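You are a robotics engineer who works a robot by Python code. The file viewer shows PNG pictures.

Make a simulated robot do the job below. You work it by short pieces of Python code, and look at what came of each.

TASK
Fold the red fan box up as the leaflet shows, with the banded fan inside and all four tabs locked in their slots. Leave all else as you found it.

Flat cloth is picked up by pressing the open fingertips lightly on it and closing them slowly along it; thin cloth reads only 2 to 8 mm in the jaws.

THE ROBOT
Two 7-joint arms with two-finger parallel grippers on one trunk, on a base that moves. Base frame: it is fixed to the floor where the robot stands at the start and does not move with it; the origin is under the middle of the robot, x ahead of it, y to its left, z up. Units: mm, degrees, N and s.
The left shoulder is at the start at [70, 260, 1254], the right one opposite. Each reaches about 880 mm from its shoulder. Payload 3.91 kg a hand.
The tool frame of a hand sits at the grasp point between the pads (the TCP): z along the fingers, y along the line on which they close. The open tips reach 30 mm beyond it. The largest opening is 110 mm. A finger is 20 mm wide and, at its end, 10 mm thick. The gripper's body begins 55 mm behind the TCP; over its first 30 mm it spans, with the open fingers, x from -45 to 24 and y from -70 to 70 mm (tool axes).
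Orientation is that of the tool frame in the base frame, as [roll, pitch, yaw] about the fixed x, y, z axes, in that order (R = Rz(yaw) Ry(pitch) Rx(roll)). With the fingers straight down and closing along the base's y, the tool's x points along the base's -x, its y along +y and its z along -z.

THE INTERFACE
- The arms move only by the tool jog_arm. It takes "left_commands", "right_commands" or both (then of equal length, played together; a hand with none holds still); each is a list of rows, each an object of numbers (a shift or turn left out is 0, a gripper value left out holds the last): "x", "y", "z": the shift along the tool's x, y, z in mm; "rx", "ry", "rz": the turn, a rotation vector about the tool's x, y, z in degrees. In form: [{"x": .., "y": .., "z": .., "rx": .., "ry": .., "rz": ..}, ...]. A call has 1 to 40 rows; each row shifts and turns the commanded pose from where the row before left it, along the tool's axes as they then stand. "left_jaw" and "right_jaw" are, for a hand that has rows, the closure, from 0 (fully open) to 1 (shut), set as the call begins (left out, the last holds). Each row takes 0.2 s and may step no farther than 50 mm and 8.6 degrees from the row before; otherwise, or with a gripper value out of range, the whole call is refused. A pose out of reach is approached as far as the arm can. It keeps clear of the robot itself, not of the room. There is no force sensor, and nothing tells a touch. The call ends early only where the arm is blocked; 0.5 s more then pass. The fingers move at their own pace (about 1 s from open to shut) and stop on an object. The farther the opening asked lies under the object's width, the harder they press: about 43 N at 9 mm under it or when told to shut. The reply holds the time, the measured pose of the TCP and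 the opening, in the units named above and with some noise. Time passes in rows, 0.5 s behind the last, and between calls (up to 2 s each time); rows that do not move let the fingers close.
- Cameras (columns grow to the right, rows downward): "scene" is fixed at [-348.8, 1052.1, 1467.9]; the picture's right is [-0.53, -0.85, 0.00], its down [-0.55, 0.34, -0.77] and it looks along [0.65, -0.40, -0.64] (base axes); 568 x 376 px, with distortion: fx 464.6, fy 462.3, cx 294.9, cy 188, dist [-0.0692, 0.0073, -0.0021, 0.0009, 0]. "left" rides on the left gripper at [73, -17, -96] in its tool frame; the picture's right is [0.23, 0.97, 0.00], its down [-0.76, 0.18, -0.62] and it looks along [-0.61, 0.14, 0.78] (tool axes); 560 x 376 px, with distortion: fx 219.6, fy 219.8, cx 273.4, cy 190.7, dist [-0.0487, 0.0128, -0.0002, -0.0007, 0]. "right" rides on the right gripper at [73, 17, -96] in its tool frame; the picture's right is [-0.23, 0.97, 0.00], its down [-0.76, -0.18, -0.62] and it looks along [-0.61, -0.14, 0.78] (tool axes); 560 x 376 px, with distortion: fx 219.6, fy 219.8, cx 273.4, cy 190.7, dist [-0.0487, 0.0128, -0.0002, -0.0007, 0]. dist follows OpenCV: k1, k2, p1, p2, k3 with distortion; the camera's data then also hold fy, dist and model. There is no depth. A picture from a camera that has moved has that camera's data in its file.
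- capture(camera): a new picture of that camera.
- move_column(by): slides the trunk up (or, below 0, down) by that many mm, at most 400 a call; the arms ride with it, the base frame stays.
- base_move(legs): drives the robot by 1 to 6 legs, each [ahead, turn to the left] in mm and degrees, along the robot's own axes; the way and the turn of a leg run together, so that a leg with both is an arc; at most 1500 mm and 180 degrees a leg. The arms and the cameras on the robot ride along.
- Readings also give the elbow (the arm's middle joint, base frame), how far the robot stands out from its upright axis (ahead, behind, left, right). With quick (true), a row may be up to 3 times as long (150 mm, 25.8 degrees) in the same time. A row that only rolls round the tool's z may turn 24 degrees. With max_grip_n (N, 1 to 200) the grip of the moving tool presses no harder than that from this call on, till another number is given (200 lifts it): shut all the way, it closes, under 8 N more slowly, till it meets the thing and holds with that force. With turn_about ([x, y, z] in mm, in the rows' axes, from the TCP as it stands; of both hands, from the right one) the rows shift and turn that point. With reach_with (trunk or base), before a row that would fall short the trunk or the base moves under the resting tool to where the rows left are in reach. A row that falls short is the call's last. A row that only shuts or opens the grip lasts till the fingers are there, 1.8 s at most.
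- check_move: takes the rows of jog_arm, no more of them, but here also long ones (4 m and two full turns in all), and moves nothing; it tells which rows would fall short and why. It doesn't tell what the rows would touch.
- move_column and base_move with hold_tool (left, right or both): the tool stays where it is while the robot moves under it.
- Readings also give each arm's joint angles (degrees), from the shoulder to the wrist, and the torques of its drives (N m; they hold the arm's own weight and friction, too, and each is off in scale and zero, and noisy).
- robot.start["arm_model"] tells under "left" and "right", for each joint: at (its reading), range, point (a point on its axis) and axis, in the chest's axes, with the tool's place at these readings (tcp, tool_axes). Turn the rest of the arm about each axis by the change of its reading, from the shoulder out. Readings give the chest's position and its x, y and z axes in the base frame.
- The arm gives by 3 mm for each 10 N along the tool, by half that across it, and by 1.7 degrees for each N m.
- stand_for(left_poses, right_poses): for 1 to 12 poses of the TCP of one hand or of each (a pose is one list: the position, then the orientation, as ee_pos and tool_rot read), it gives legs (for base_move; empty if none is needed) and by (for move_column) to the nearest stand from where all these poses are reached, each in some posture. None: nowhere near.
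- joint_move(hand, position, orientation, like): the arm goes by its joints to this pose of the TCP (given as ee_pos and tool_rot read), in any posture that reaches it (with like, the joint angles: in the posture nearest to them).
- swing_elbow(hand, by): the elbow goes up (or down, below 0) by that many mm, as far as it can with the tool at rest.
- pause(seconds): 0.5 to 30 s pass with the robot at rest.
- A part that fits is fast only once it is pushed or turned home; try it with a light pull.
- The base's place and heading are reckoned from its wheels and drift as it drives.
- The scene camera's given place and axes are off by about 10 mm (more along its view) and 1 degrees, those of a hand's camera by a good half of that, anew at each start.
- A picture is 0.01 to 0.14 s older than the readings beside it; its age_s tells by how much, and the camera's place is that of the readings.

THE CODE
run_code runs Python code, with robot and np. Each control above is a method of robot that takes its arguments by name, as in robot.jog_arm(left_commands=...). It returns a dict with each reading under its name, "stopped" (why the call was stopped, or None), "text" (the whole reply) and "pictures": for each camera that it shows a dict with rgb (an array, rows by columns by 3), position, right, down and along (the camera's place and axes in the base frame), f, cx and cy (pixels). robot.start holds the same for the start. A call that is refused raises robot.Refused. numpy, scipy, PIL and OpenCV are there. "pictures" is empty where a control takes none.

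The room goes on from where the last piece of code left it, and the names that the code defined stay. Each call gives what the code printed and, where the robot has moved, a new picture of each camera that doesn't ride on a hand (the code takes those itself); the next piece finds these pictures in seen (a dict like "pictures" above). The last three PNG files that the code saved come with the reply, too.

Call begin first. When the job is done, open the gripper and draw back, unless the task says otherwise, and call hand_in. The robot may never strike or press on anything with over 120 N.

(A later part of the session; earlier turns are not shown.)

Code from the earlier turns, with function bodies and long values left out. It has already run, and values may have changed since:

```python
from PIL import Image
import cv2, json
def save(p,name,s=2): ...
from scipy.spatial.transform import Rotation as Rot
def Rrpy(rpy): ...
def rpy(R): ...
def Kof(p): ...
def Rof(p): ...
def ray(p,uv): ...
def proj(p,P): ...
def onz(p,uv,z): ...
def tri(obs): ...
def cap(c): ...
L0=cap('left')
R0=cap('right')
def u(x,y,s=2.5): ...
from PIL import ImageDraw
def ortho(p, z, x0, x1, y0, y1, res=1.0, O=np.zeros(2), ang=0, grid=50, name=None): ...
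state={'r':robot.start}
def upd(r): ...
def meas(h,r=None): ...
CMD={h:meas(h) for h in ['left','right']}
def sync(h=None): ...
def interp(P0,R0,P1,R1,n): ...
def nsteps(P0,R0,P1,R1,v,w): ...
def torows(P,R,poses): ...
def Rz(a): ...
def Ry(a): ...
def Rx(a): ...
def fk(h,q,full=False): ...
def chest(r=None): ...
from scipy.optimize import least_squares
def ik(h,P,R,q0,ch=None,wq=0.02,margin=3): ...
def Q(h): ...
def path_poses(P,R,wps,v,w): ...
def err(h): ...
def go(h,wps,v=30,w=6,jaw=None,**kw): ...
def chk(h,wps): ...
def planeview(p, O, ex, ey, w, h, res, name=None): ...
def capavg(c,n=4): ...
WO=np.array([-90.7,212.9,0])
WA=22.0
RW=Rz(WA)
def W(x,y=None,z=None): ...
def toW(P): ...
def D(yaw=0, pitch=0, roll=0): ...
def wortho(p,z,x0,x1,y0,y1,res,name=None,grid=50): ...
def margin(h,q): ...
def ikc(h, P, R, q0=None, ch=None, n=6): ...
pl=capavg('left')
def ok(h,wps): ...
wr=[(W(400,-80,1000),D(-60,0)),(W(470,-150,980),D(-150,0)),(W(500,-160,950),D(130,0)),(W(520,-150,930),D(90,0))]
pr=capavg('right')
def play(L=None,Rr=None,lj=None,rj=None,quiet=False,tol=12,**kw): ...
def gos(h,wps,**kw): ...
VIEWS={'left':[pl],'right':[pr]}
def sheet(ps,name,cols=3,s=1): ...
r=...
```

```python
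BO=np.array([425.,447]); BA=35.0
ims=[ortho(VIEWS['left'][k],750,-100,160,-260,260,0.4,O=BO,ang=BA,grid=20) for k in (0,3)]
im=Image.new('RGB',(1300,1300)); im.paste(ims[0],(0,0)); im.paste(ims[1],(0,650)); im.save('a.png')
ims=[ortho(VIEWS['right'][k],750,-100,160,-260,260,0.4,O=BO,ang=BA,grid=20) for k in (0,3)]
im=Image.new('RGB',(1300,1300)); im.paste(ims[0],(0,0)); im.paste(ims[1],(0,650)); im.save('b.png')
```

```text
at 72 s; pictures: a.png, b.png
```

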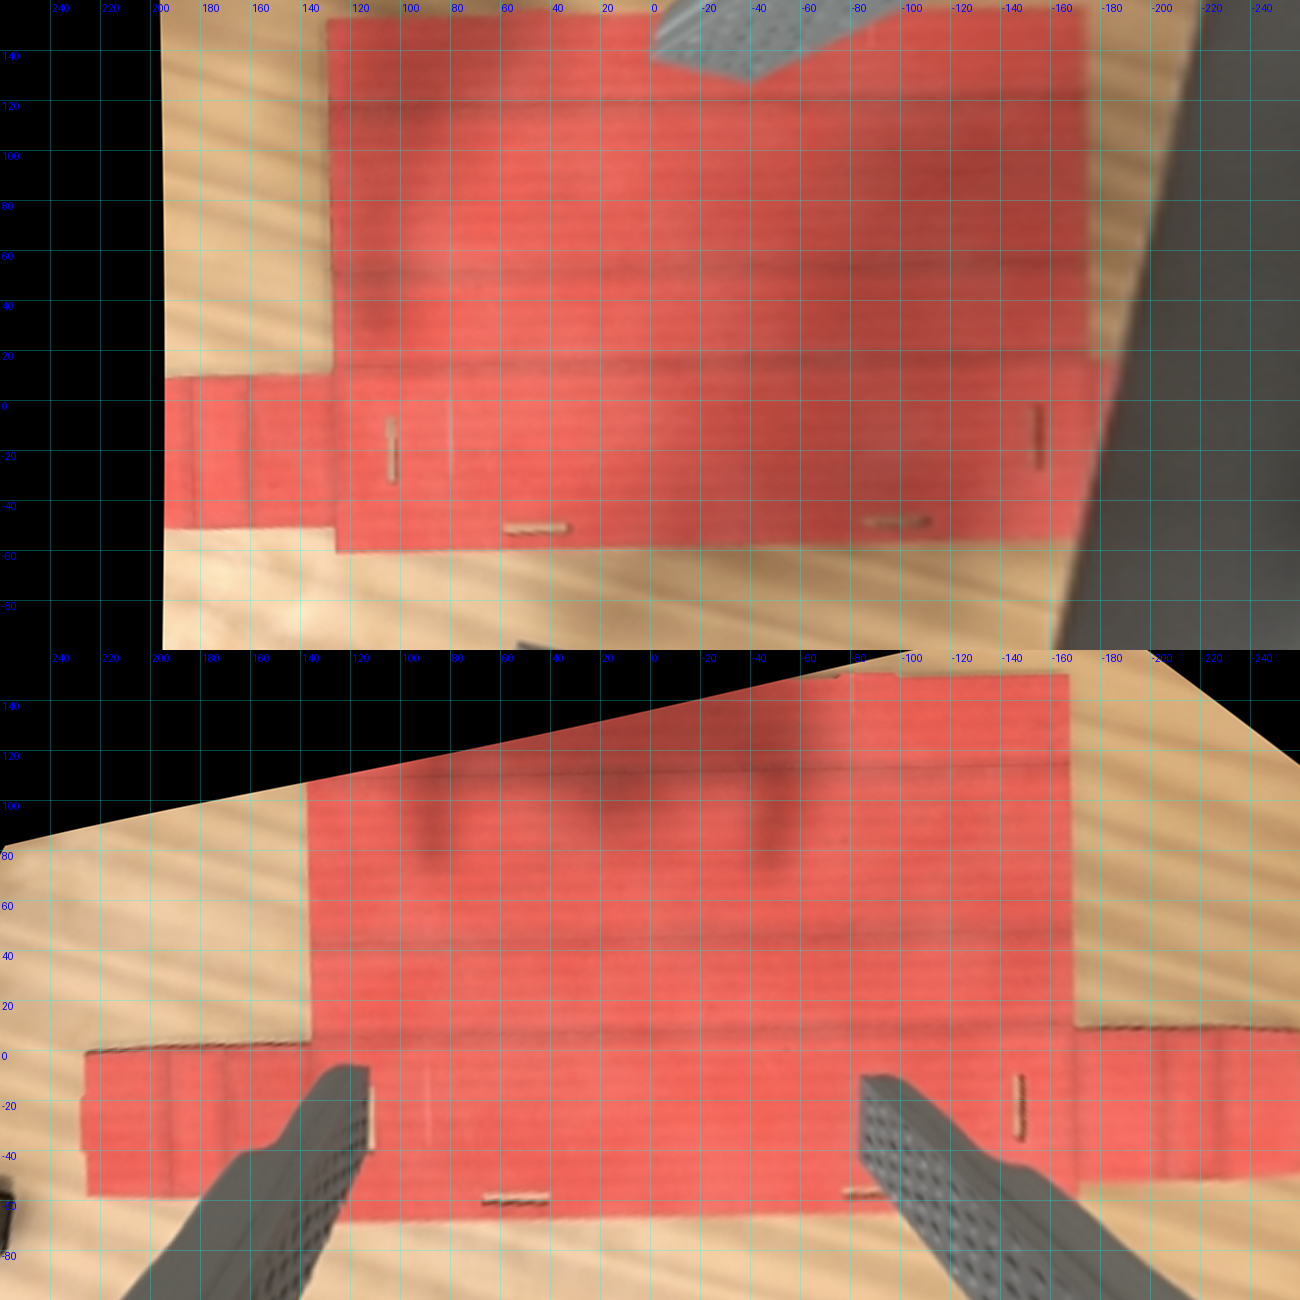

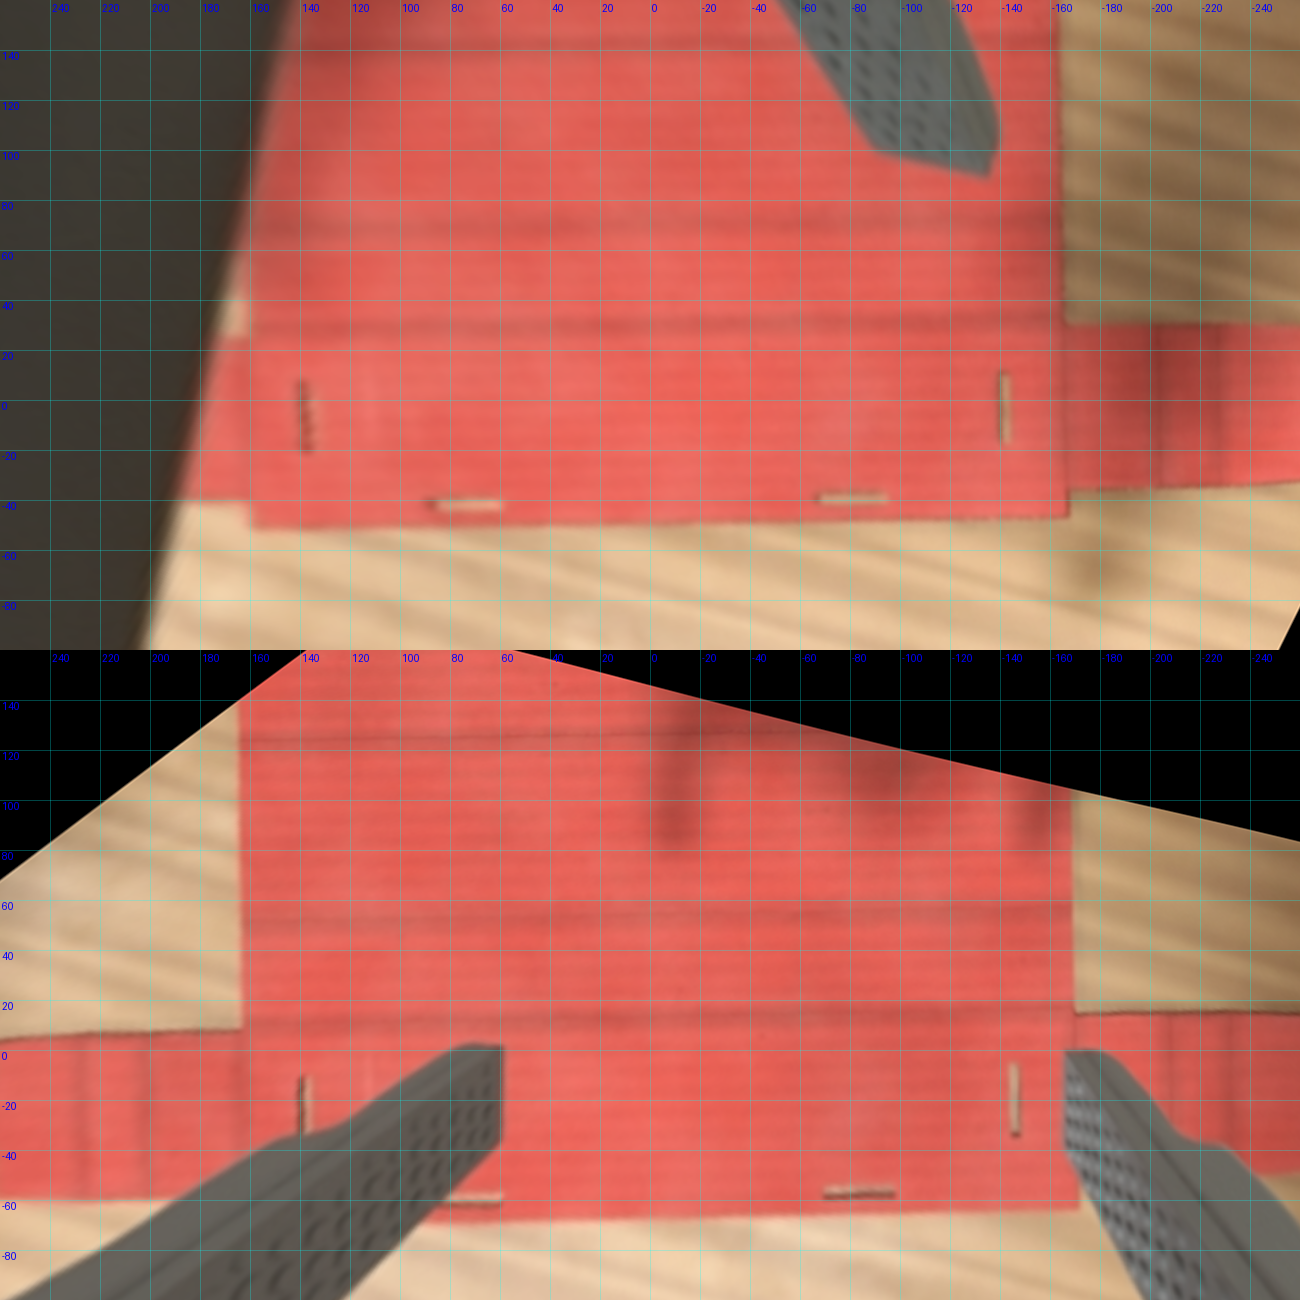

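```python
from scipy import ndimage as ndi
def redness(p):
    a=p['rgb'].astype(float); return (a[...,0]-a[...,1])/(a[...,0]+a[...,1]+10)
def fixcam(p,d):
    q=dict(p); R=Rof(p); q['position']=p['position']+R.T@np.array(d[:3])
    R2=Rot.from_rotvec(np.radians(d[3:6])).as_matrix()@R
    q['right'],q['down'],q['along']=R2; return q
def slots_in(p):
    rd=redness(p); m=rd>0.3
    lab,n=ndi.label(m); sz=ndi.sum(m,lab,range(1,n+1)); big=lab==(1+np.argmax(sz))
    holes=ndi.binary_fill_holes(big)&~big
    lab,n=ndi.label(holes,np.ones((3,3))); out=[]
    for i in range(1,n+1):
        mm=lab==i
        if 8<mm.sum()<400:
            mm=ndi.binary_dilation(mm,iterations=1); w=np.clip(0.38-rd,0,None)*mm
            c=ndi.center_of_mass(w); out.append((c[1],c[0]))
    return out
def Bw(P,b):
    P=np.atleast_2d(P); c,s=np.cos(np.radians(b[2])),np.sin(np.radians(b[2]))
    return np.c_[b[0]+c*P[:,0]-s*P[:,1],b[1]+s*P[:,0]+c*P[:,1],b[3]+(P[:,2] if P.shape[1]>2 else 0*P[:,0])]
b0=np.array([*(BO+Rz(35)[:2,:2]@[12,-12]),34.3,750])
SL0=np.array([[-33,130],[-68,74],[-68,-74],[-33,-130.]])
obs=[]
for h in VIEWS:
    for k,p in enumerate(VIEWS[h]):
        for uv in slots_in(p):
            X=onz(p,uv,750); dd=np.linalg.norm(Bw(SL0,b0)-X,axis=1)
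            if dd.min()<32: obs.append((h,k,int(dd.argmin()),np.array(uv)))
print(len(obs))
def f(x):
    dl={'left':x[0:6],'right':x[6:12]}; b=x[12:16]; s=x[16:19]
    SL=np.array([[-33,s[0]],[s[1],s[2]],[s[1],-s[2]],[-33,-s[0]]])
    X=Bw(SL,b)
    return np.concatenate([proj(fixcam(VIEWS[h][k],dl[h]),X[i])[0]-uv for h,k,i,uv in obs]+[x[:12]*0.01])
s=least_squares(f,np.r_[np.zeros(12),b0,130,-68,74],loss='soft_l1',f_scale=0.7)
print(s.x, np.sqrt(np.mean(s.fun**2)),np.abs(s.fun).max())
x1=s.x.copy()
```

```text
56
[ -1.02  -2.7   -4.9    0.19  -0.35  -0.13   1.23   0.15  16.57  -0.5   -0.46   0.01 447.47 444.69  36.07 760.49 125.6  -64.87  69.72] 0.5836505973998953 2.2286609886676843
at 72 s; pictures: none, as the robot has not moved
```

```python
DCAM={'left':x1[0:6].copy(),'right':x1[6:12].copy()}
# nominal mounts from start data
MOUNT={}
for h,p in (('left',L0),('right',R0)):
    P,R=meas(h,robot.start)
    MOUNT[h]=(R.T@(p['position']-P),Rof(p)@R)
    print(h,MOUNT[h][0],MOUNT[h][1].round(3))
def toolcam(h,d=None):
    p=dict(L0); p['position']=MOUNT[h][0]; p['right'],p['down'],p['along']=MOUNT[h][1]
    return fixcam(p,DCAM[h] if d is None else d)
def drawlines(p,segs,box=None,s=4,name=None,col=(0,255,0),img=None,ret=False):
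    box=box or (0,0,p['rgb'].shape[1],p['rgb'].shape[0])
    im=img or Image.fromarray(p['rgb']).crop(box).resize((int((box[2]-box[0])*s),int((box[3]-box[1])*s)),Image.BICUBIC)
    d=ImageDraw.Draw(im)
    for a,b in segs:
        uv=proj(p,np.linspace(a,b,8))
        if np.isnan(uv).any() or np.abs(uv).max()>2000: continue
        d.line([tuple(((q-np.array(box[:2])+.5)*s)) for q in uv],fill=col,width=1)
    if name: im.save(name)
    return im
def fingersegs(gap):
    segs=[]
    for sg in (-1,1):
        y0=sg*gap/2; y1=sg*(gap/2+10)
        c=[np.array(v,float) for v in [(-10,y0,30),(10,y0,30),(10,y1,30),(-10,y1,30)]]
        for i in range(4): segs+= [(c[i],c[(i+1)%4]),(c[i],c[i]-[0,0,30 if i>1 else 70])]
    return segs
out=[]
for h in ('left','right'):
    p=toolcam(h); p['rgb']=VIEWS[h][4]['rgb']
    out.append(drawlines(p,fingersegs(110),(70,100,500,280),3.3))
im=Image.new('RGB',(out[0].width,out[0].height*2)); im.paste(out[0],(0,0)); im.paste(out[1],(0,out[0].height)); im.save('a.png')
```

```text
left [ 73.2 -17.3 -94. ] [[ 0.23  0.97  0.  ]
 [-0.76  0.18 -0.62]
 [-0.61  0.14  0.78]]
right [ 71.23  17.   -96.22] [[-0.23  0.97  0.  ]
 [-0.76 -0.18 -0.62]
 [-0.61 -0.14  0.78]]
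at 72 s; pictures: a.png
```

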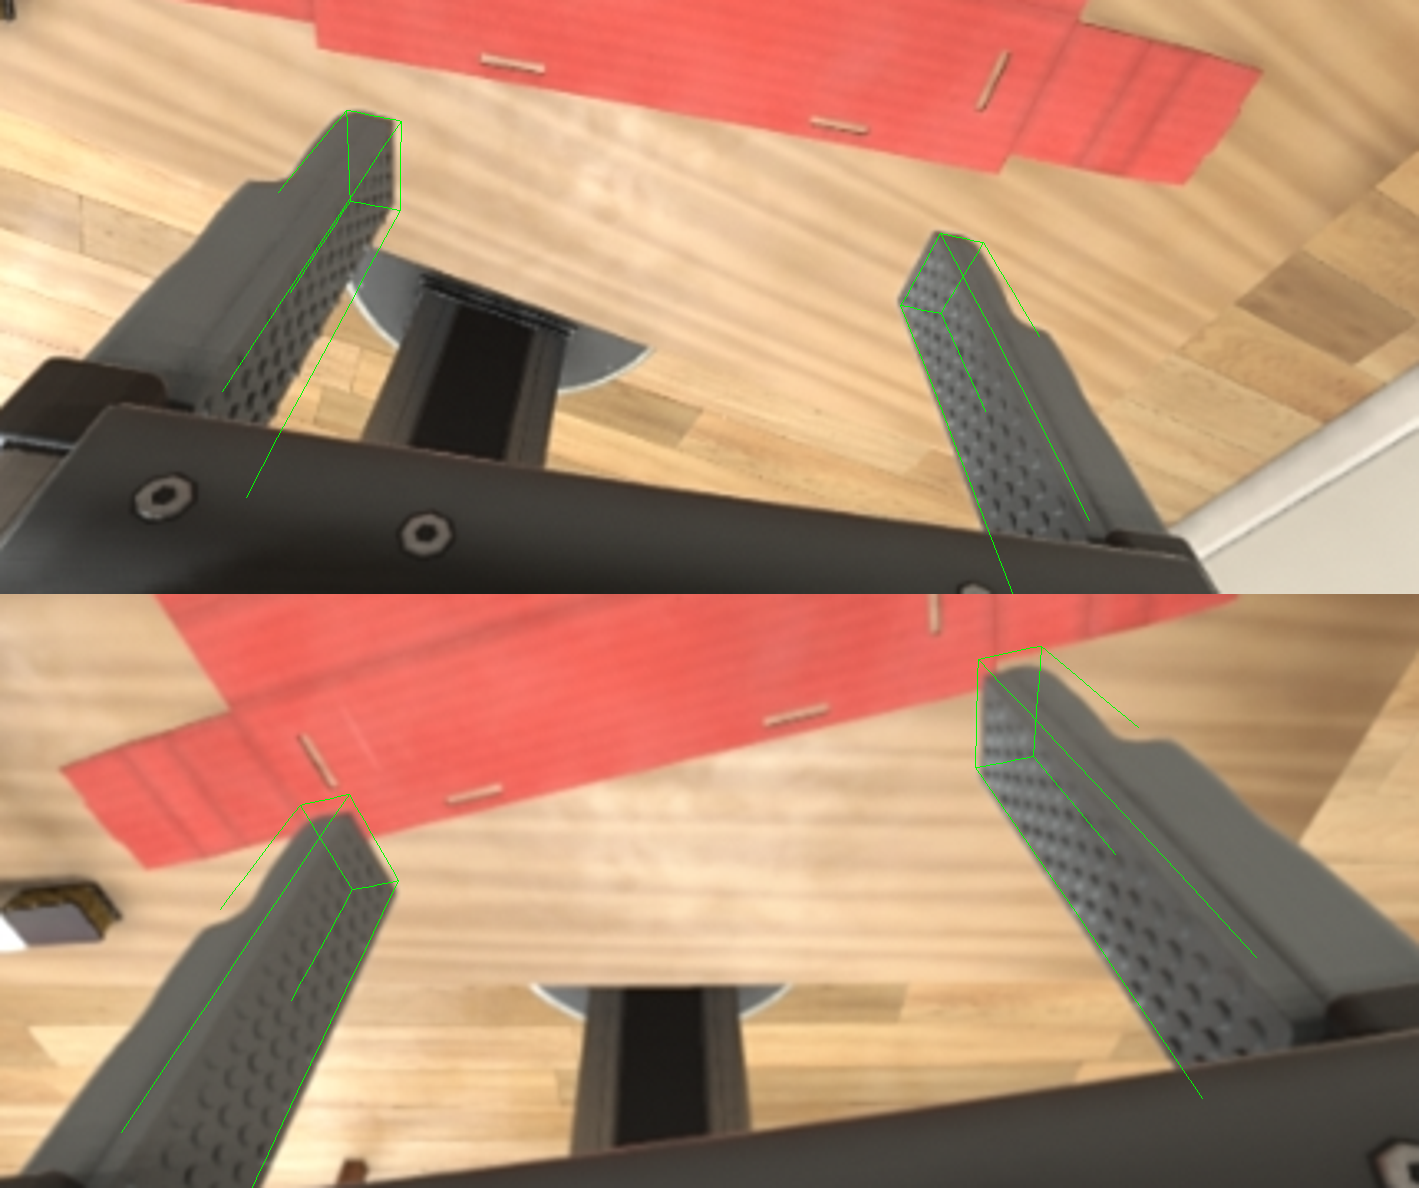

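```python
for i in range(4):
    r=upd(robot.pause(seconds=1.0))
    for h in ('left','right'):
        p=cap(h); P,R=meas(h)
        c,Rc=chest(); Pf,Rf=fk(h,Q(h))
        print(h,R.T@(p['position']-P),p['position'],(Rof(p)@R)[2]*100,'fk',c+Rc@Pf-P)
```

```text
left [ 72.86 -16.28 -94.92] [ 216.3  661.9 1058.6] [-60.83  14.01  78.12] fk [1.17 0.73 0.16]
right [ 72.62  16.78 -96.4 ] [445.  235.6 995.6] [-60.77 -14.45  78.09] fk [ 0.96 -0.14  0.28]
left [ 72.86 -16.28 -94.92] [ 216.3  661.9 1058.6] [-60.83  14.01  78.12] fk [1.17 0.73 0.16]
right [ 72.62  16.78 -96.4 ] [445.  235.6 995.6] [-60.77 -14.45  78.09] fk [ 0.96 -0.14  0.28]
left [ 72.86 -16.28 -94.92] [ 216.3  661.9 1058.6] [-60.83  14.01  78.12] fk [1.17 0.73 0.16]
right [ 72.62  16.78 -96.4 ] [445.  235.6 995.6] [-60.77 -14.45  78.09] fk [ 0.96 -0.14  0.28]
left [ 72.86 -16.28 -94.92] [ 216.3  661.9 1058.6] [-60.83  14.01  78.12] fk [1.17 0.73 0.16]
right [ 72.62  16.78 -96.4 ] [445.  235.6 995.6] [-60.77 -14.45  78.09] fk [ 0.96 -0.14  0.28]
at 76 s; pictures: scene
```

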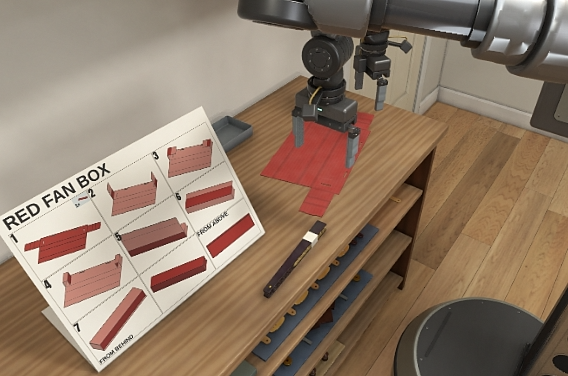

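```python
bp=x1[12:16].copy()
def fx(h,p): return fixcam(p,DCAM[h])
def gripmask(h):
    st=np.array([v['rgb'] for v in VIEWS[h]]).astype(float)
    sat=(st.max(-1)-st.min(-1)).max(0)
    m=sat<45
    m=ndi.binary_opening(m,iterations=2)
    return ndi.binary_dilation(m,iterations=5)
GM={h:gripmask(h) for h in VIEWS}
def mosaic(views,b,x0,x1_,y0,y1,res,z=None):
    acc=0;ws=0
    for h,p in views:
        p=fx(h,p)
        a=np.array(ortho(p,z or b[3],x0,x1_,y0,y1,res,O=b[:2],ang=b[2],grid=0)).astype(float)
        q=dict(p); 
        yy,xx=np.mgrid[:376,:560]; dd=ray(p,np.c_[xx.ravel(),yy.ravel()]); dist=(p['position'][2]-b[3])/np.maximum(-dd[:,2],1e-3)
        w=((140/ (dist*(dd@p['along'])))**4*(dd[:,2]**2)).reshape(376,560)*(~GM[h])
        w[:2]=0;w[:,:2]=0;w[:,-2:]=0
        q['rgb']=np.dstack([w]*3).astype(np.float32)
        xs=np.arange(x1_,x0,-res); ys=np.arange(y1,y0,-res); X,Y=np.meshgrid(xs,ys,indexing='ij')
        uv=np.nan_to_num(proj(p,Bw(np.c_[X.ravel(),Y.ravel()],b)),nan=-10).astype(np.float32)
        ww=cv2.remap(w.astype(np.float32),uv[:,0].reshape(X.shape),uv[:,1].reshape(X.shape),cv2.INTER_LINEAR)*(a.sum(-1)>0)
        acc=acc+a*ww[...,None]; ws=ws+ww
    return (acc/(ws[...,None]+1e-9)).clip(0,255).astype(np.uint8)
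def gridim(a,x0,x1_,y0,y1,res,grid=20):
    im=Image.fromarray(a); d=ImageDraw.Draw(im,'RGBA')
    for gx in np.arange(np.ceil(x0/grid)*grid,x1_,grid):
        r=(x1_-gx)/res; d.line([(0,r),(im.width,r)],fill=(0,255,255,50)); d.text((2,r),'%d'%gx,fill=(0,0,255,255))
    for gy in np.arange(np.ceil(y0/grid)*grid,y1,grid):
        r=(y1-gy)/res; d.line([(r,0),(r,im.height)],fill=(0,255,255,50)); d.text((r+2,2),'%d'%gy,fill=(0,0,255,255))
    return im
M=mosaic([(h,p) for h in VIEWS for p in VIEWS[h]],bp,-100,160,-260,260,1/3)
gridim(M,-100,160,-260,260,1/3).save('a.png')
import matplotlib; matplotlib.use('Agg'); import matplotlib.pyplot as plt
fig,ax=plt.subplots(3,1,figsize=(15,10))
us=160-np.arange(M.shape[0])/3; vs=260-np.arange(M.shape[1])/3
for v0,v1 in [(-120,-100),(-10,10),(100,120),(62,78),(-78,-62)]:
    ax[0].plot(us,M[:,(vs>v0)&(vs<v1),1].mean(1),label=str(v0))
for u0,u1 in [(-55,-48),(-40,-26)]:
    pr_=M[(us>u0)&(us<u1),:,1].mean(0)
    ax[1].plot(vs[vs>110],pr_[vs>110]); ax[2].plot(-vs[vs<-110],pr_[vs<-110])
ax[0].set_xticks(np.arange(-100,160,10)); ax[0].legend()
for a in ax[1:]: a.set_xticks(np.arange(110,260,5))
for a in ax: a.grid()
plt.tight_layout(); plt.savefig('b.png'); plt.close()
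```

```text
Traceback (most recent call last):
  File "code21", line 35, in <module>
    import matplotlib; matplotlib.use('Agg'); import matplotlib.pyplot as plt
    ^^^^^^^^^^^^^^^^^
ModuleNotFoundError: No module named 'matplotlib'
at 76 s; pictures: a.png
```

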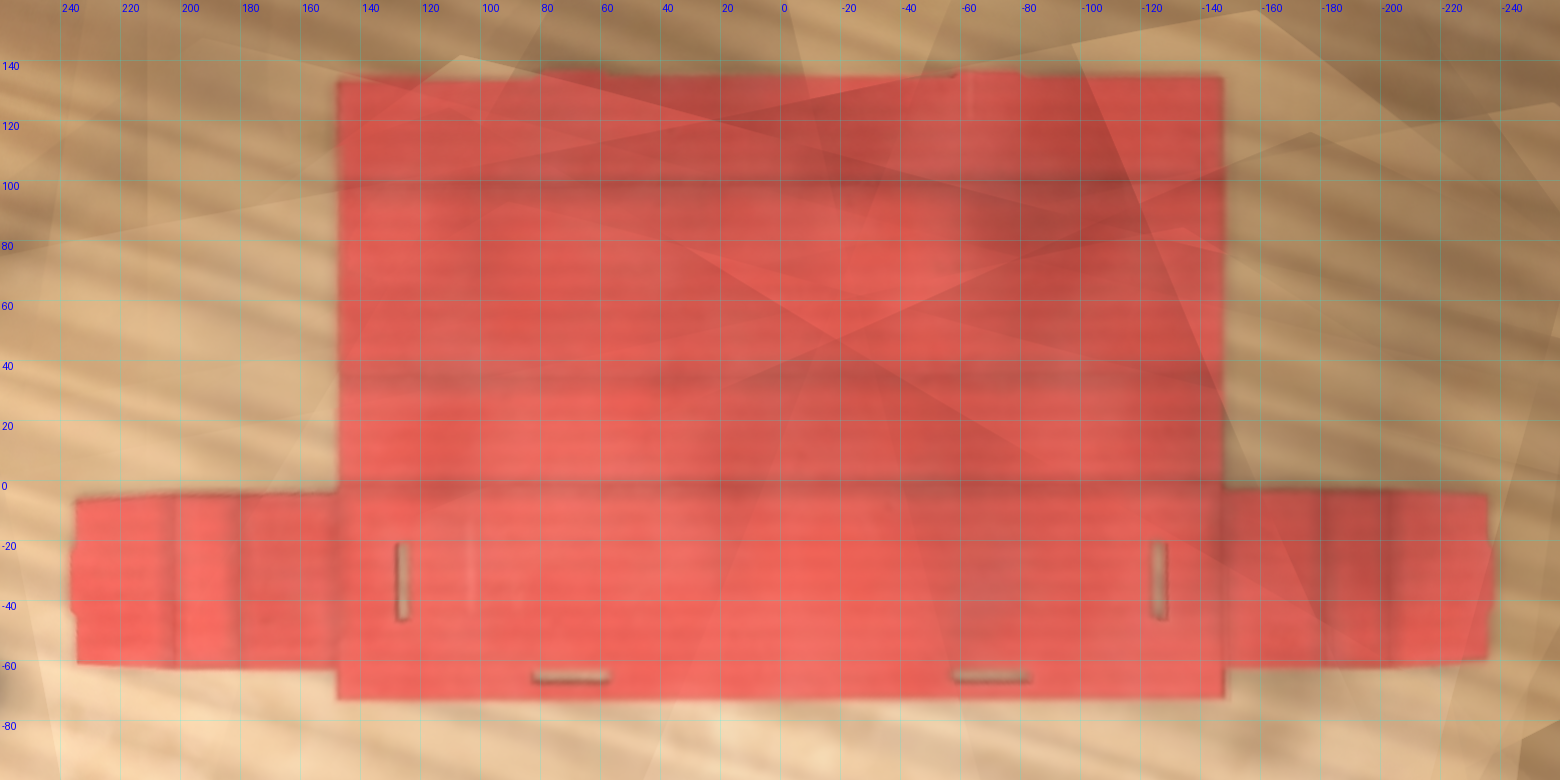

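```python
print('blank in W',toW(bp[[0,1,3]]),bp[2]-WA)
M=mosaic([('right',VIEWS['right'][9]),('right',VIEWS['right'][0]),('left',VIEWS['left'][0]),('left',VIEWS['left'][4]),('right',VIEWS['right'][4]),('left',VIEWS['left'][9])],[WO[0],WO[1],WA,759],300,950,-400,600,0.7)
gridim(M,300,950,-400,600,0.7,50).save('a.png')
def H(phi,tilt=0,yaw=0):
    # level hand, fingers ahead (+x'), tool x (camera side) = +y' turned by phi about +x'
    z=np.array([1.,0,0]); x=np.array([0,1.,0]); y=np.cross(z,x)
    return RW@Rz(yaw)@Ry(tilt)@Rx(phi)@np.c_[x,y,z]
Rc=chest()[1]
for back in (100,200,300):
  for cz in (1000,1120,1254):
    ch=(W(-back,0,cz),Rc)
    q,e1=ikc('left',W(385,130,790),H(90),ch=ch,n=2)
    q2,e2=ikc('right',W(410,-30,790),D(90),ch=ch,n=2)
    print(back,cz,q.round(0),round(e1),margin('left',q).min().round(0),'|',q2.round(0),round(e2),margin('right',q2).min().round(0))
```

```text
blank in W [585.81  13.31 760.49] 14.074224676702968
100 1000 [  43.   24.  -60.  137.  -84. -115.  -39.] 22 0.0 | [ 114.    1. -117.   95.  -62.   22.   93.] 0 22.0
100 1120 [-11.   2. -34. 115.  34. -11. 167.] 0 5.0 | [  98.    1. -117.   89.  -63.    8.   89.] 0 21.0
100 1254 [   4.   12.  -63.   84.   61.   -1. -162.] 0 10.0 | [  77.   -0. -113.   72.  -64.   -5.   74.] 0 20.0
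200 1000 [  85.   20. -115.  117.  -51. -107.  -16.] 0 8.0 | [ 110.   -6. -125.   64.  -64.   34.   72.] 0 17.0
200 1120 [  1.  -6. -21. 102.  21. -12. 169.] 0 3.0 | [  94.   -7. -121.   56.  -65.   20.   67.] 0 16.0
200 1254 [  19.   10.  -70.   67.   61.   -8. -148.] 0 23.0 | [ 51. -11. -18.  34. -56. -81. -14.] 0 12.0
300 1000 [ 100.    4. -141.   98.  -44.  -86.    5.] 0 6.0 | [ 102.  -18. -147.   29.  -57.   56.   61.] 22 0.0
300 1120 [  56.   17. -112.   74.   70.  -49. -127.] 0 14.0 | [  89.  -18. -147.   23.  -52.   47.   62.] 26 0.0
300 1254 [ 19. -19.  19.  53. -12.  18. 152.] 0 4.0 | [  75.  -17. -147.   17.  -42.   37.   63.] 49 0.0
at 76 s; pictures: a.png
```

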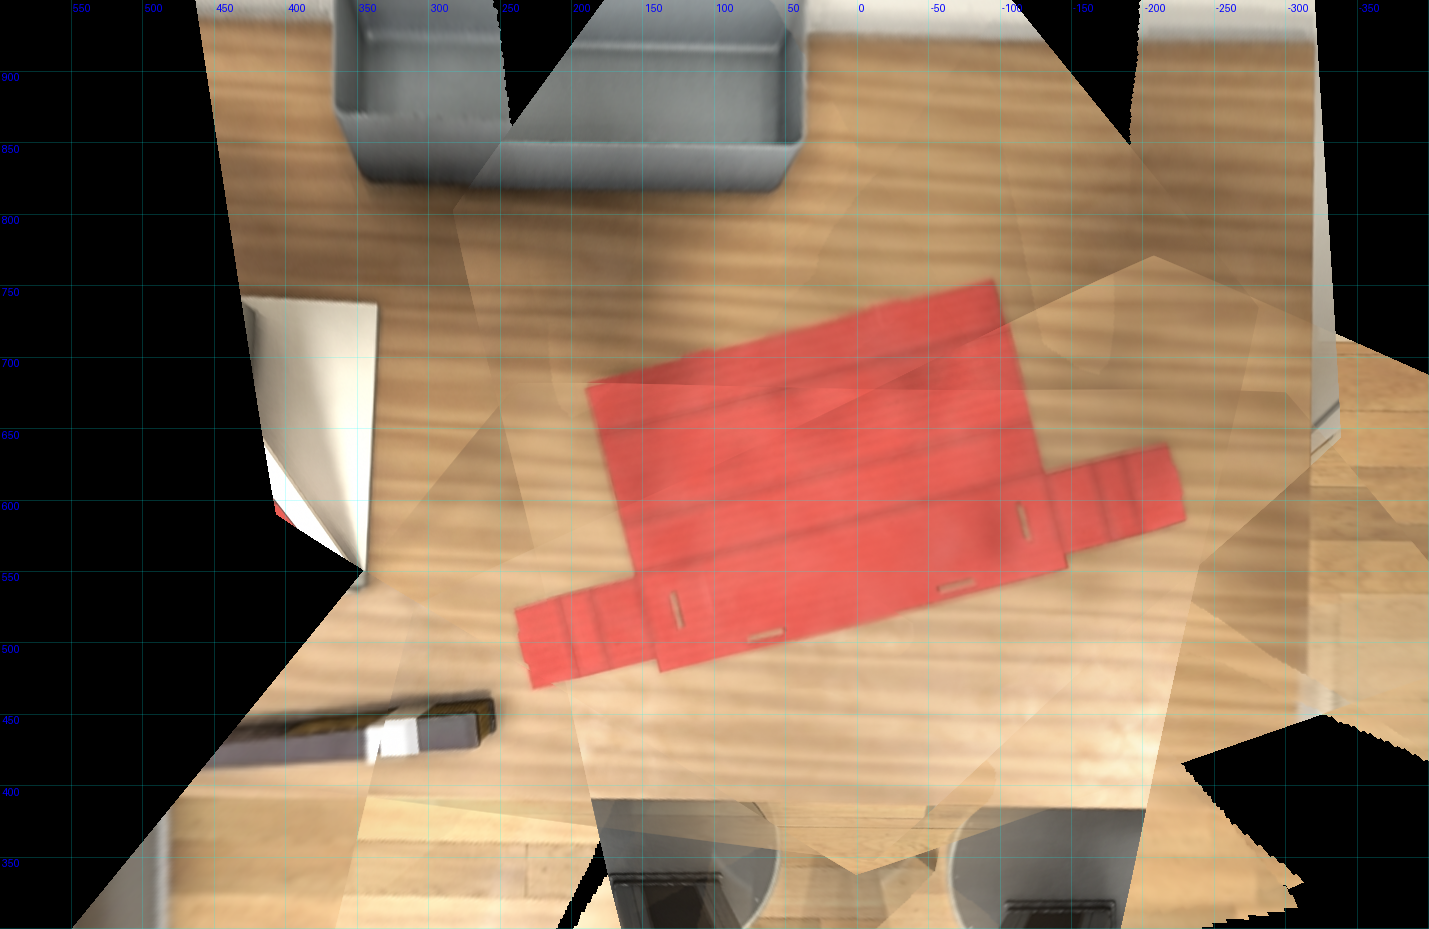

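```python
def TQ(h): return np.array(state['r'][h+'_joint torques'])
def jac(h):
    P,R,pts,axs=fk(h,Q(h),True); Rc=chest()[1]
    Jv=np.cross(axs,(P-pts)/1000.); return Jv@Rc.T@RW, axs@Rc.T@RW   # rows: joints, W axes
def force(h,t0):
    Jv,Jw=jac(h); dt=TQ(h)-t0
    w=np.array([1,1,1.5,1.5,3,3,3])[:,None]
    F=np.linalg.lstsq(Jv*w,-dt*w[:,0],rcond=None)[0]   # force on the hand
    return F
NOM={'left':np.array([73,-17,-96.]),'right':np.array([73,17,-96.])}
NR={}
for h,sg in (('left',1),('right',-1)):
    al=-NOM[h]/np.linalg.norm(NOM[h]); 
    NR[h]=MOUNT[h][1]
def campose(h,p=None):
    p=p or cap(h); R=Rof(p).T@NR[h]; U,_,Vt=np.linalg.svd(R); R=U@Vt
    return p['position']-R@NOM[h],R
bW=np.array([*toW(bp[[0,1,3]])[:2],bp[2]-WA,bp[3]])
def BW(u_,v_,z=0,b=None):
    b=bW if b is None else b
    return W(Bw(np.array([[u_,v_,z]],float),b)[0])
P=BW(15,0,0); 
gos('right',[(P+[0,0,120],D(130)),(P+[0,0,70],D(180+bW[2]))],w=8)
go('right',[(P+[0,0,42],None)],v=10)
go('right',[(P+[0,0,38],None)],v=1)
t0=TQ('right')
for dz in (36,34,33,32,31,30,29,28,27):
    go('right',[(P+[0,0,dz],None)],v=1,quiet=True)
    F=force('right',t0)
    print(dz,toW(meas('right')[0]),toW(campose('right')[0]),F,TQ('right')-t0)
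    if F[2]>9: break
save(cap('right'),'a.png')
```

```text
right [599.6   17.46 829.5 ] err [-0.76  0.5  -0.99] [0.05 0.22 0.13] gap 109.7 q [  81.  -20. -136.   35.  -55.   28.  -37.]
right [600.12  18.76 801.1 ] err [-0.24  1.8  -1.39] [0.02 0.32 0.13] gap 109.7 q [  77.  -22. -141.   28.  -53.   32.  -37.]
right [600.55  19.01 796.9 ] err [ 0.19  2.05 -1.59] [0.05 0.22 0.13] gap 109.7 q [  76.  -23. -143.   26.  -52.   33.  -36.]
36 [601.57  19.14 795.3 ] [600.34  18.64 794.46] [ 0.17 -0.18  1.75] [-1.02 -0.09 -0.38  0.27  0.1   0.18 -0.01]
34 [600.14  17.99 792.  ] [599.83  18.89 792.7 ] [-0.14  0.27  0.13] [-0.03 -0.36 -1.03 -0.18  0.04  0.12 -0.03]
33 [600.14  17.99 792.1 ] [599.88  18.97 792.79] [ 0.53  0.32 -1.47] [ 0.88 -0.14 -0.36  0.32 -0.05  0.06 -0.12]
32 [600.46  17.97 791.6 ] [600.19  18.92 792.33] [ 0.18 -0.24  2.31] [-1.34 -0.1  -0.42  0.35  0.12  0.2   0.03]
31 [600.49  18.07 791.5 ] [600.23  18.91 792.3 ] [ 0.41 -2.1   6.16] [-3.98 -1.49 -0.23  0.62  0.47  0.48  0.05]
30 [600.49  18.07 791.5 ] [600.18  18.92 792.23] [-0.82 -1.28  8.4 ] [-4.21 -0.49 -0.71  1.08  0.4   0.07  0.02]
29 [600.49  18.07 791.5 ] [600.23  19.01 792.22] [-2.53 -1.4  11.26] [-5.2   0.13 -1.    0.66  0.58 -0.12 -0.05]
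at 86 s; pictures: scene, a.png
```

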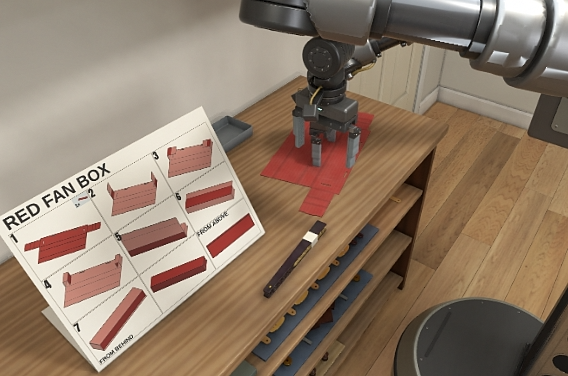

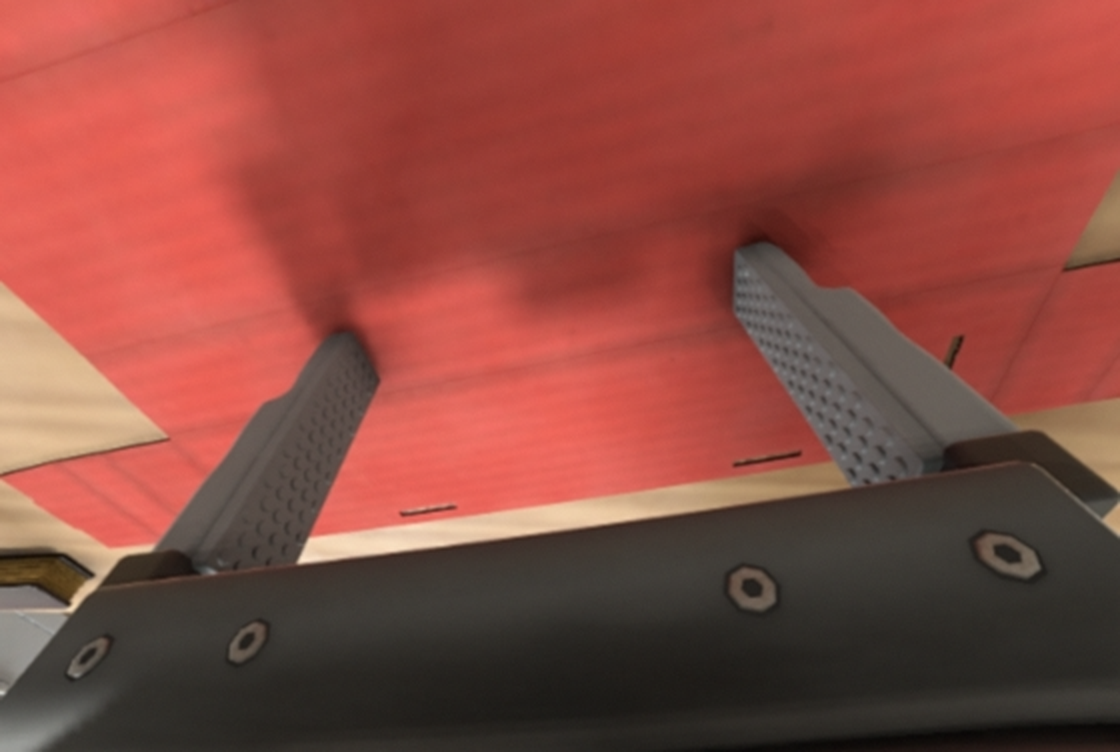

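```python
ZT=760.0
b1=np.array([560,-30,-1.0,bW[3]])
go('right',[(BW(15,0,30.5),None)],v=1)
go('right',[(BW(15,0,30.5,b1),D(180+b1[2]))],v=4,w=1)
print(force('right',t0))
p=cap('right'); save(p,'a.png')
```

```text
right [600.49  18.07 791.5 ] err [0.13 1.11 0.51] [-0.07  0.29  0.03] gap 109.7 q [  75.  -24. -146.   24.  -50.   35.  -36.]
right [573.98 -29.68 792.9 ] err [-1.02  0.58  1.91] [-0.1  0.  -0. ] gap 109.7 q [  78.   -8. -121.   50.  -59.    9.  -25.]
[ 2.75 -0.47  1.42]
at 90 s; pictures: scene, a.png
```

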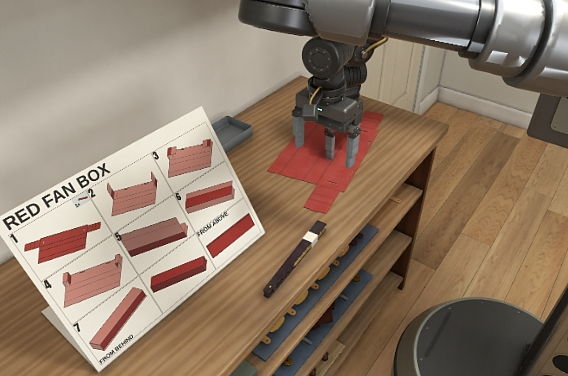

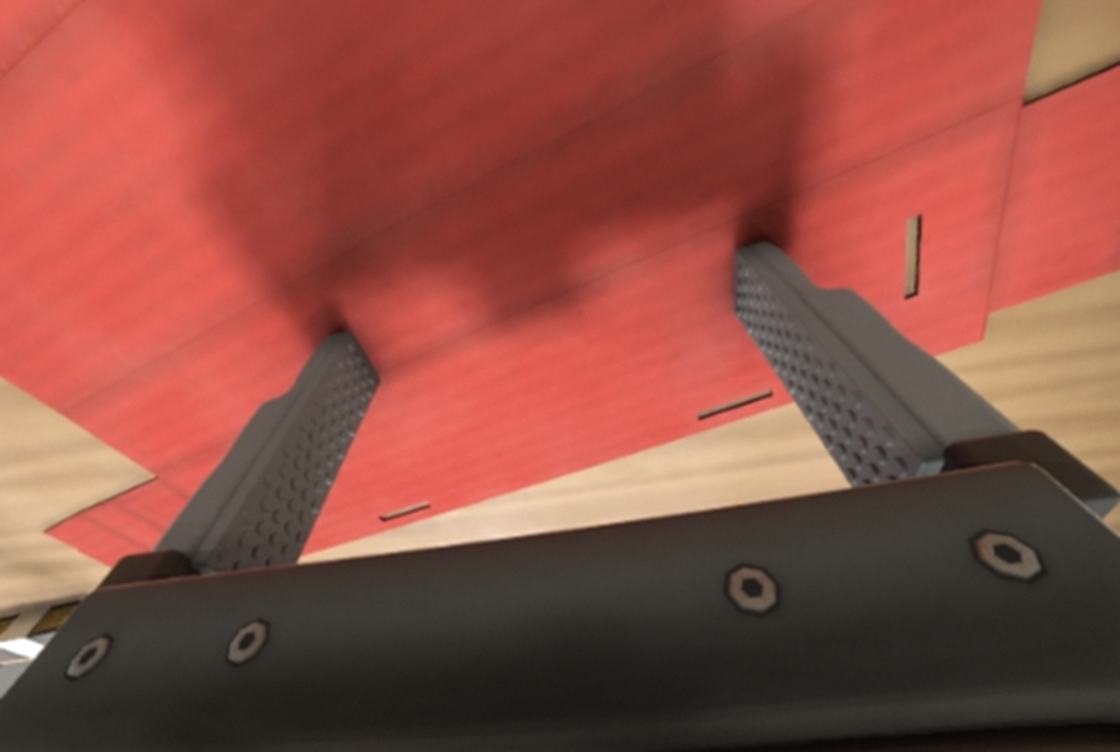

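```python
DIM=dict(L=148,f=-73,h4=-1.5,h5=34.5,h6=99,e=134.5,f0=-62.5,f1=-3.5,h2=181.5,h3=203.5,t=235.5)
def outline(d):
    L=d['L']; S=[]
    S.append(((d['f'],-L),(d['f'],L)))
    for sg in (1,-1):
        S.append(((d['h4']+3,sg*L),(d['e'],sg*L)))
        S.append(((d['f0'],sg*(L+4)),(d['f0'],sg*d['h3'])))
        S.append(((d['f1'],sg*(L+4)),(d['f1'],sg*d['h3'])))
        S.append(((d['e'],sg*L),(d['e'],sg*86)))
        S.append(((-58,sg*d['t']),(-48,sg*d['t']))); S.append(((-18,sg*d['t']),(-8,sg*d['t'])))
    S.append(((d['e'],-54),(d['e'],54)))
    return [(np.array(a,float),np.array(b,float)) for a,b in S]
def sample_outline(d,ns=None):
    pts=[];dirs=[]; ns_=[]
    for k,(a,b) in enumerate(outline(d)):
        n=ns[k] if ns else max(2,int(np.linalg.norm(b-a)/6)); ns_.append(n)
        for t in (np.arange(n)+.5)/n: pts.append(a+(b-a)*t); dirs.append((b-a)/np.linalg.norm(b-a))
    return np.array(pts),np.array(dirs),ns_
def chroma(p):
    a=p['rgb'].astype(np.float32); return a
def find_edges(p,X,Dv,mask,rng_=5):
    uv=proj(p,X); uv2=proj(p,X+Dv); t=uv2-uv; t/=np.linalg.norm(t,axis=1)[:,None]+1e-9; n=np.c_[-t[:,1],t[:,0]]
    rd=redness(p).astype(np.float32); ss=np.arange(-rng_,rng_+.01,.25); out=[]
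    a=p['rgb'].astype(np.float32); lin=a[...,0]*0.55-a[...,1]   # >0 on red, <0 on wood
    cc=(X-p['position'])@Rof(p).T
    for i in range(len(X)):
        if np.isnan(uv[i]).any() or np.hypot(cc[i,0],cc[i,1])>1.7*cc[i,2] or not(rng_+1<uv[i,0]<p['rgb'].shape[1]-2-rng_ and rng_+1<uv[i,1]<374-rng_): continue
        q=uv[i]+ss[:,None]*n[i]
        if mask is not None and mask[q[:,1].round().astype(int),q[:,0].round().astype(int)].any(): continue
        v=ndi.map_coordinates(rd,[q[:,1],q[:,0]],order=1)
        a0,a1=v[:4].mean(),v[-4:].mean()
        if max(a0,a1)<0.33 or min(a0,a1)>0.25: continue
        mid=(a0+a1)/2; k=np.where((v[:-1]-mid)*(v[1:]-mid)<0)[0]
        if len(k)!=1: continue
        k=k[0]; s_=ss[k]+.25*(mid-v[k])/(v[k+1]-v[k])
        out.append((i,*(uv[i]+s_*n[i]),*n[i]))
    return np.array(out).reshape(-1,5)
keys=['L','f','e','f0','f1','t']
tipobs={'left':[((1,-1),(394,121)),((-1,-1),(394,203)),((1,1),(935,232)),((-1,1),(901,298))],
        'right':[((1,-1),(350,219)),((-1,-1),(398,291)),((1,1),(985,84)),((-1,1),(982,176))]}
MOUNT={h:(NOM[h],MOUNT[h][1]) for h in NOM}
x=np.r_[x1[:16],[DIM[k] for k in keys],9.0]
_,_,NS=sample_outline(DIM)
for it in range(3):
    d=dict(DIM); d.update(dict(zip(keys,x[16:22]))); pts,dirs,_=sample_outline(d,NS); b=x[12:16]
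    E=[]
    for hi,h in enumerate(('left','right')):
        for p in VIEWS[h]:
            X=Bw(pts,b); e_=find_edges(fixcam(p,x[6*hi:6*hi+6]),X,Bw(pts+dirs,b)-X,GM[h])
            E.append((hi,p,e_))
    def f(x):
        d=dict(DIM); d.update(dict(zip(keys,x[16:22]))); pts,_,_=sample_outline(d,NS); X=Bw(pts,x[12:16]); res=[]
        for hi,p,e_ in E:
            uv=proj(fixcam(p,x[6*hi:6*hi+6]),X[e_[:,0].astype(int)]); res.append(((uv-e_[:,1:3])*e_[:,3:5]).sum(1))
        for hi,h in enumerate(('left','right')):
            pc=toolcam(h,x[6*hi:6*hi+6])
            for (sx,sy),(a,b_) in tipobs[h]:
                res.append(2*(proj(pc,[sx*x[22],sy*55,30])[0]-(np.array([a,b_])/3.3-.5+[70,100])))
        res.append([(x[19]+x[20]+66)*3,(x[15]-761.3)*3])
        return np.concatenate(res)
    s=least_squares(f,x,loss='soft_l1',f_scale=1.0); x=s.x
    print(x,len(s.fun),np.sqrt(np.mean(s.fun**2)),s.fun[-18:])
x2=x.copy()
```

```text
[  1.5   -3.38  -6.2    0.22   0.11   0.1    1.61  -0.41  16.38  -0.53  -0.33  -0.02 447.61 444.87  36.16 760.31 147.9  -72.95 135.17 -62.73  -3.27
 236.44   8.98] 1744 0.5599517307251983 [ 3.14  2.13  3.04 -0.01 -4.35  2.01 -4.68  0.8   3.92 -0.77  1.35  1.79 -4.76  1.13 -4.28  3.39 -0.01 -2.98]
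[  1.57  -3.41  -6.26   0.23   0.12   0.09   1.66  -0.38  16.36  -0.54  -0.32  -0.02 447.62 444.87  36.16 760.33 147.91 -72.95 135.16 -62.74  -3.26
 236.49   8.97] 1747 0.5658746679233807 [ 3.12  2.29  3.03  0.04 -4.48  2.09 -4.76  0.8   3.93 -0.74  1.32  1.72 -4.88  1.14 -4.37  3.3   0.   -2.91]
[  1.57  -3.42  -6.26   0.23   0.12   0.09   1.65  -0.38  16.36  -0.54  -0.32  -0.02 447.62 444.88  36.15 760.33 147.91 -72.95 135.15 -62.74  -3.26
 236.49   8.97] 1745 0.5660862539979292 [ 3.12  2.31  3.03  0.04 -4.48  2.09 -4.75  0.79  3.94 -0.74  1.32  1.72 -4.85  1.13 -4.35  3.28  0.   -2.9 ]
at 90 s; pictures: none, as the robot has not moved
```

```python
DCAM={'left':x2[0:6].copy(),'right':x2[6:12].copy()}
DIM.update(dict(zip(keys,x2[16:22])))
ZB=760.5
def b2base(b): return np.array([*W(b[0],b[1],0)[:2],b[2]+WA,b[3]])
SLOT=np.array([[-33,125.6],[-64.9,69.7],[-64.9,-69.7],[-33,-125.6]])
def fit_flat(views,b,sel=None,coarse=True):
    b=np.array(b,float); b[3]=ZB
    if coarse:
        pr_=[]
        for h,p in views:
            p=fx(h,p)
            for uv in slots_in(p):
                X=toW(onz(p,uv,ZB)); dd=np.linalg.norm(Bw(SLOT,b)-X,axis=1)
                if dd.min()<40: pr_.append((dd.argmin(),X))
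        if len(set(i for i,_ in pr_))>=2:
            s=least_squares(lambda x:np.concatenate([Bw(SLOT[i],[*x,ZB])[0,:2]-X[:2] for i,X in pr_]),b[:3],loss='soft_l1'); b[:3]=s.x
    pts,dirs,_=sample_outline(DIM)
    if sel is not None: m=sel(pts); pts,dirs=pts[m],dirs[m]
    for it in range(3):
        X=W(Bw(pts,b)); Dv=W(Bw(pts+dirs,b))-X
        E=[(fx(h,p),find_edges(fx(h,p),X,Dv,GM[h],7 if it==0 else 5)) for h,p in views]
        def f(x):
            X=W(Bw(pts,[*x,ZB])); return np.concatenate([((proj(p,X[e_[:,0].astype(int)])-e_[:,1:3])*e_[:,3:5]).sum(1) for p,e_ in E if len(e_)]+[(x-b[:3])*0.05])
        s=least_squares(f,b[:3],loss='soft_l1'); b[:3]=s.x
    print('fit',b,len(s.fun),np.sqrt(np.mean(s.fun**2)).round(2))
    return b
def rel(h,dw): return CMD[h][0]+RW@np.array(dw,float)
go('right',[(rel('right',[0,0,10]),None),(W(590,-10,900),None)],v=20)
bW=fit_flat([('right',cap('right'))],[572,-8,7,ZB])
def press(h,F=8,z0=None,step=1.0,maxd=12,ax=(0,0,-1),verbose=False):
    ax=np.array(ax,float); go(h,[(rel(h,ax*1.0),None)],v=1,quiet=True); t0=TQ(h); log=[]
    for i in range(int(maxd/step)):
        go(h,[(rel(h,ax*step),None)],v=1,quiet=True)
        f=force(h,t0); log.append((round(float(toW(meas(h)[0])@np.abs(ax)),1),round(float(-f@ax),1)))
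        if -f@ax>F: break
    print(h,'press',log,'cmd',toW(CMD[h][0]),'F',f); return t0
go('right',[(BW(10,0,45),D(180+bW[2]))],v=20)
go('right',[(BW(10,0,37),None)],v=2)
t0=press('right',F=11)
```

```text
right [589.26  -8.13 898.5 ] err [-0.74  1.87 -1.5 ] [-0.1  0.  -0. ] gap 109.7 q [  89.   -8. -116.   56.  -68.   13.  -22.]
fit [575.86  -4.93  11.76 760.5 ] 97 0.36
right [585.48  -1.75 805.5 ] err [-0.17  1.14  0.  ] [0.15 0.24 0.04] gap 109.7 q [  81.  -13. -126.   45.  -59.   16.  -36.]
right [586.18  -1.07 796.5 ] err [ 0.54  1.82 -1.  ] [0.15 0.24 0.04] gap 109.7 q [  80.  -14. -127.   43.  -58.   17.  -37.]
right press [(793.4, 0.2), (793.4, 0.5), (792.4, 0.3), (792.2, 1.9), (792.2, 4.9), (792.1, 7.1), (792.1, 9.7), (792.1, 13.4)] cmd [585.65  -2.89 788.5 ] F [ 0.34 -2.69 13.43]
at 99 s; pictures: scene
```

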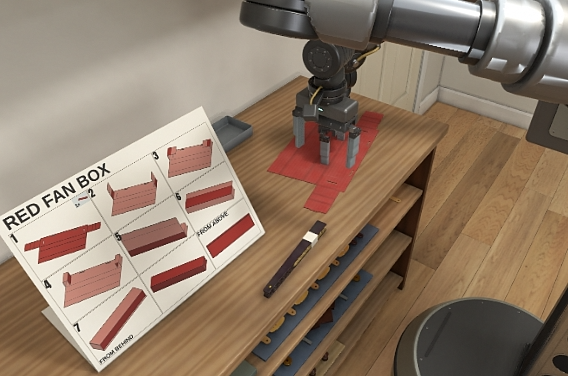

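```python
zc=toW(CMD['right'][0])[2]
def dragto(h,b,u_,v_,zc,yawoff=180,v=3,w=0.8):
    P=BW(u_,v_,0,b); P[2]=zc
    go(h,[(P,D(yawoff+b[2]))],v=v,w=w)
b1=np.array([560,-25,3.0,ZB])
dragto('right',b1,10,0,zc); print(force('right',t0))
p=cap('right'); bW=fit_flat([('right',p)],b1); save(p,'a.png')
```

```text
right [570.52 -20.08 792.7 ] err [0.53 4.39 4.2 ] [-0.08 -0.31  0.7 ] gap 109.7 q [  80.   -8. -121.   53.  -60.    9.  -28.]
[2.65 2.27 8.41]
fit [559.78 -22.29   4.88 760.5 ] 65 0.21
at 101 s; pictures: scene, a.png
```

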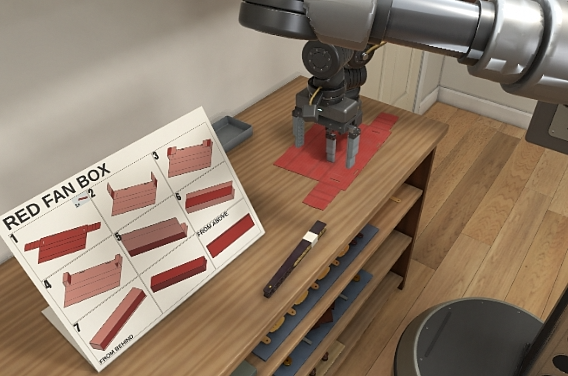

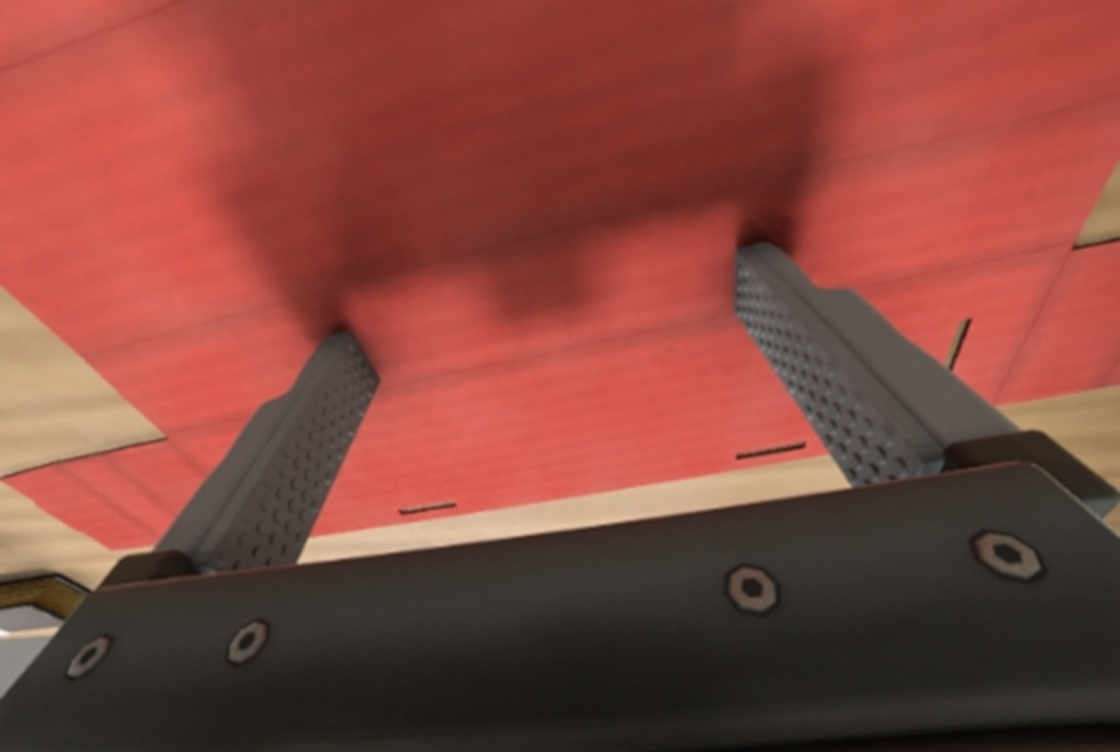

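```python
b1=np.array([500,-36,-3.0,ZB])
dragto('right',b1,10,0,zc); print(force('right',t0))
p=cap('right'); bW=fit_flat([('right',p)],b1)
b1=np.array([450,-36,-3.0,ZB])
dragto('right',b1,10,0,zc); print(force('right',t0))
p=cap('right'); bW=fit_flat([('right',p)],b1); save(p,'a.png')
```

```text
right [512.78 -34.07 792.6 ] err [2.79 2.45 4.1 ] [-0.01 -0.2   0.4 ] gap 109.7 q [  79.   -0. -116.   74.  -62.   -4.  -12.]
[ 7.85 -0.23  6.42]
fit [500.94 -33.72  -1.8  760.5 ] 62 0.24
right [461.58 -35.06 793.2 ] err [1.59 1.46 4.7 ] [-0.02 -0.3   0.2 ] gap 109.7 q [  78.    2. -115.   86.  -64.  -10.   -3.]
[10.1  -1.83  8.56]
fit [450.12 -26.47  -1.93 760.5 ] 37 0.6
at 109 s; pictures: scene, a.png
```

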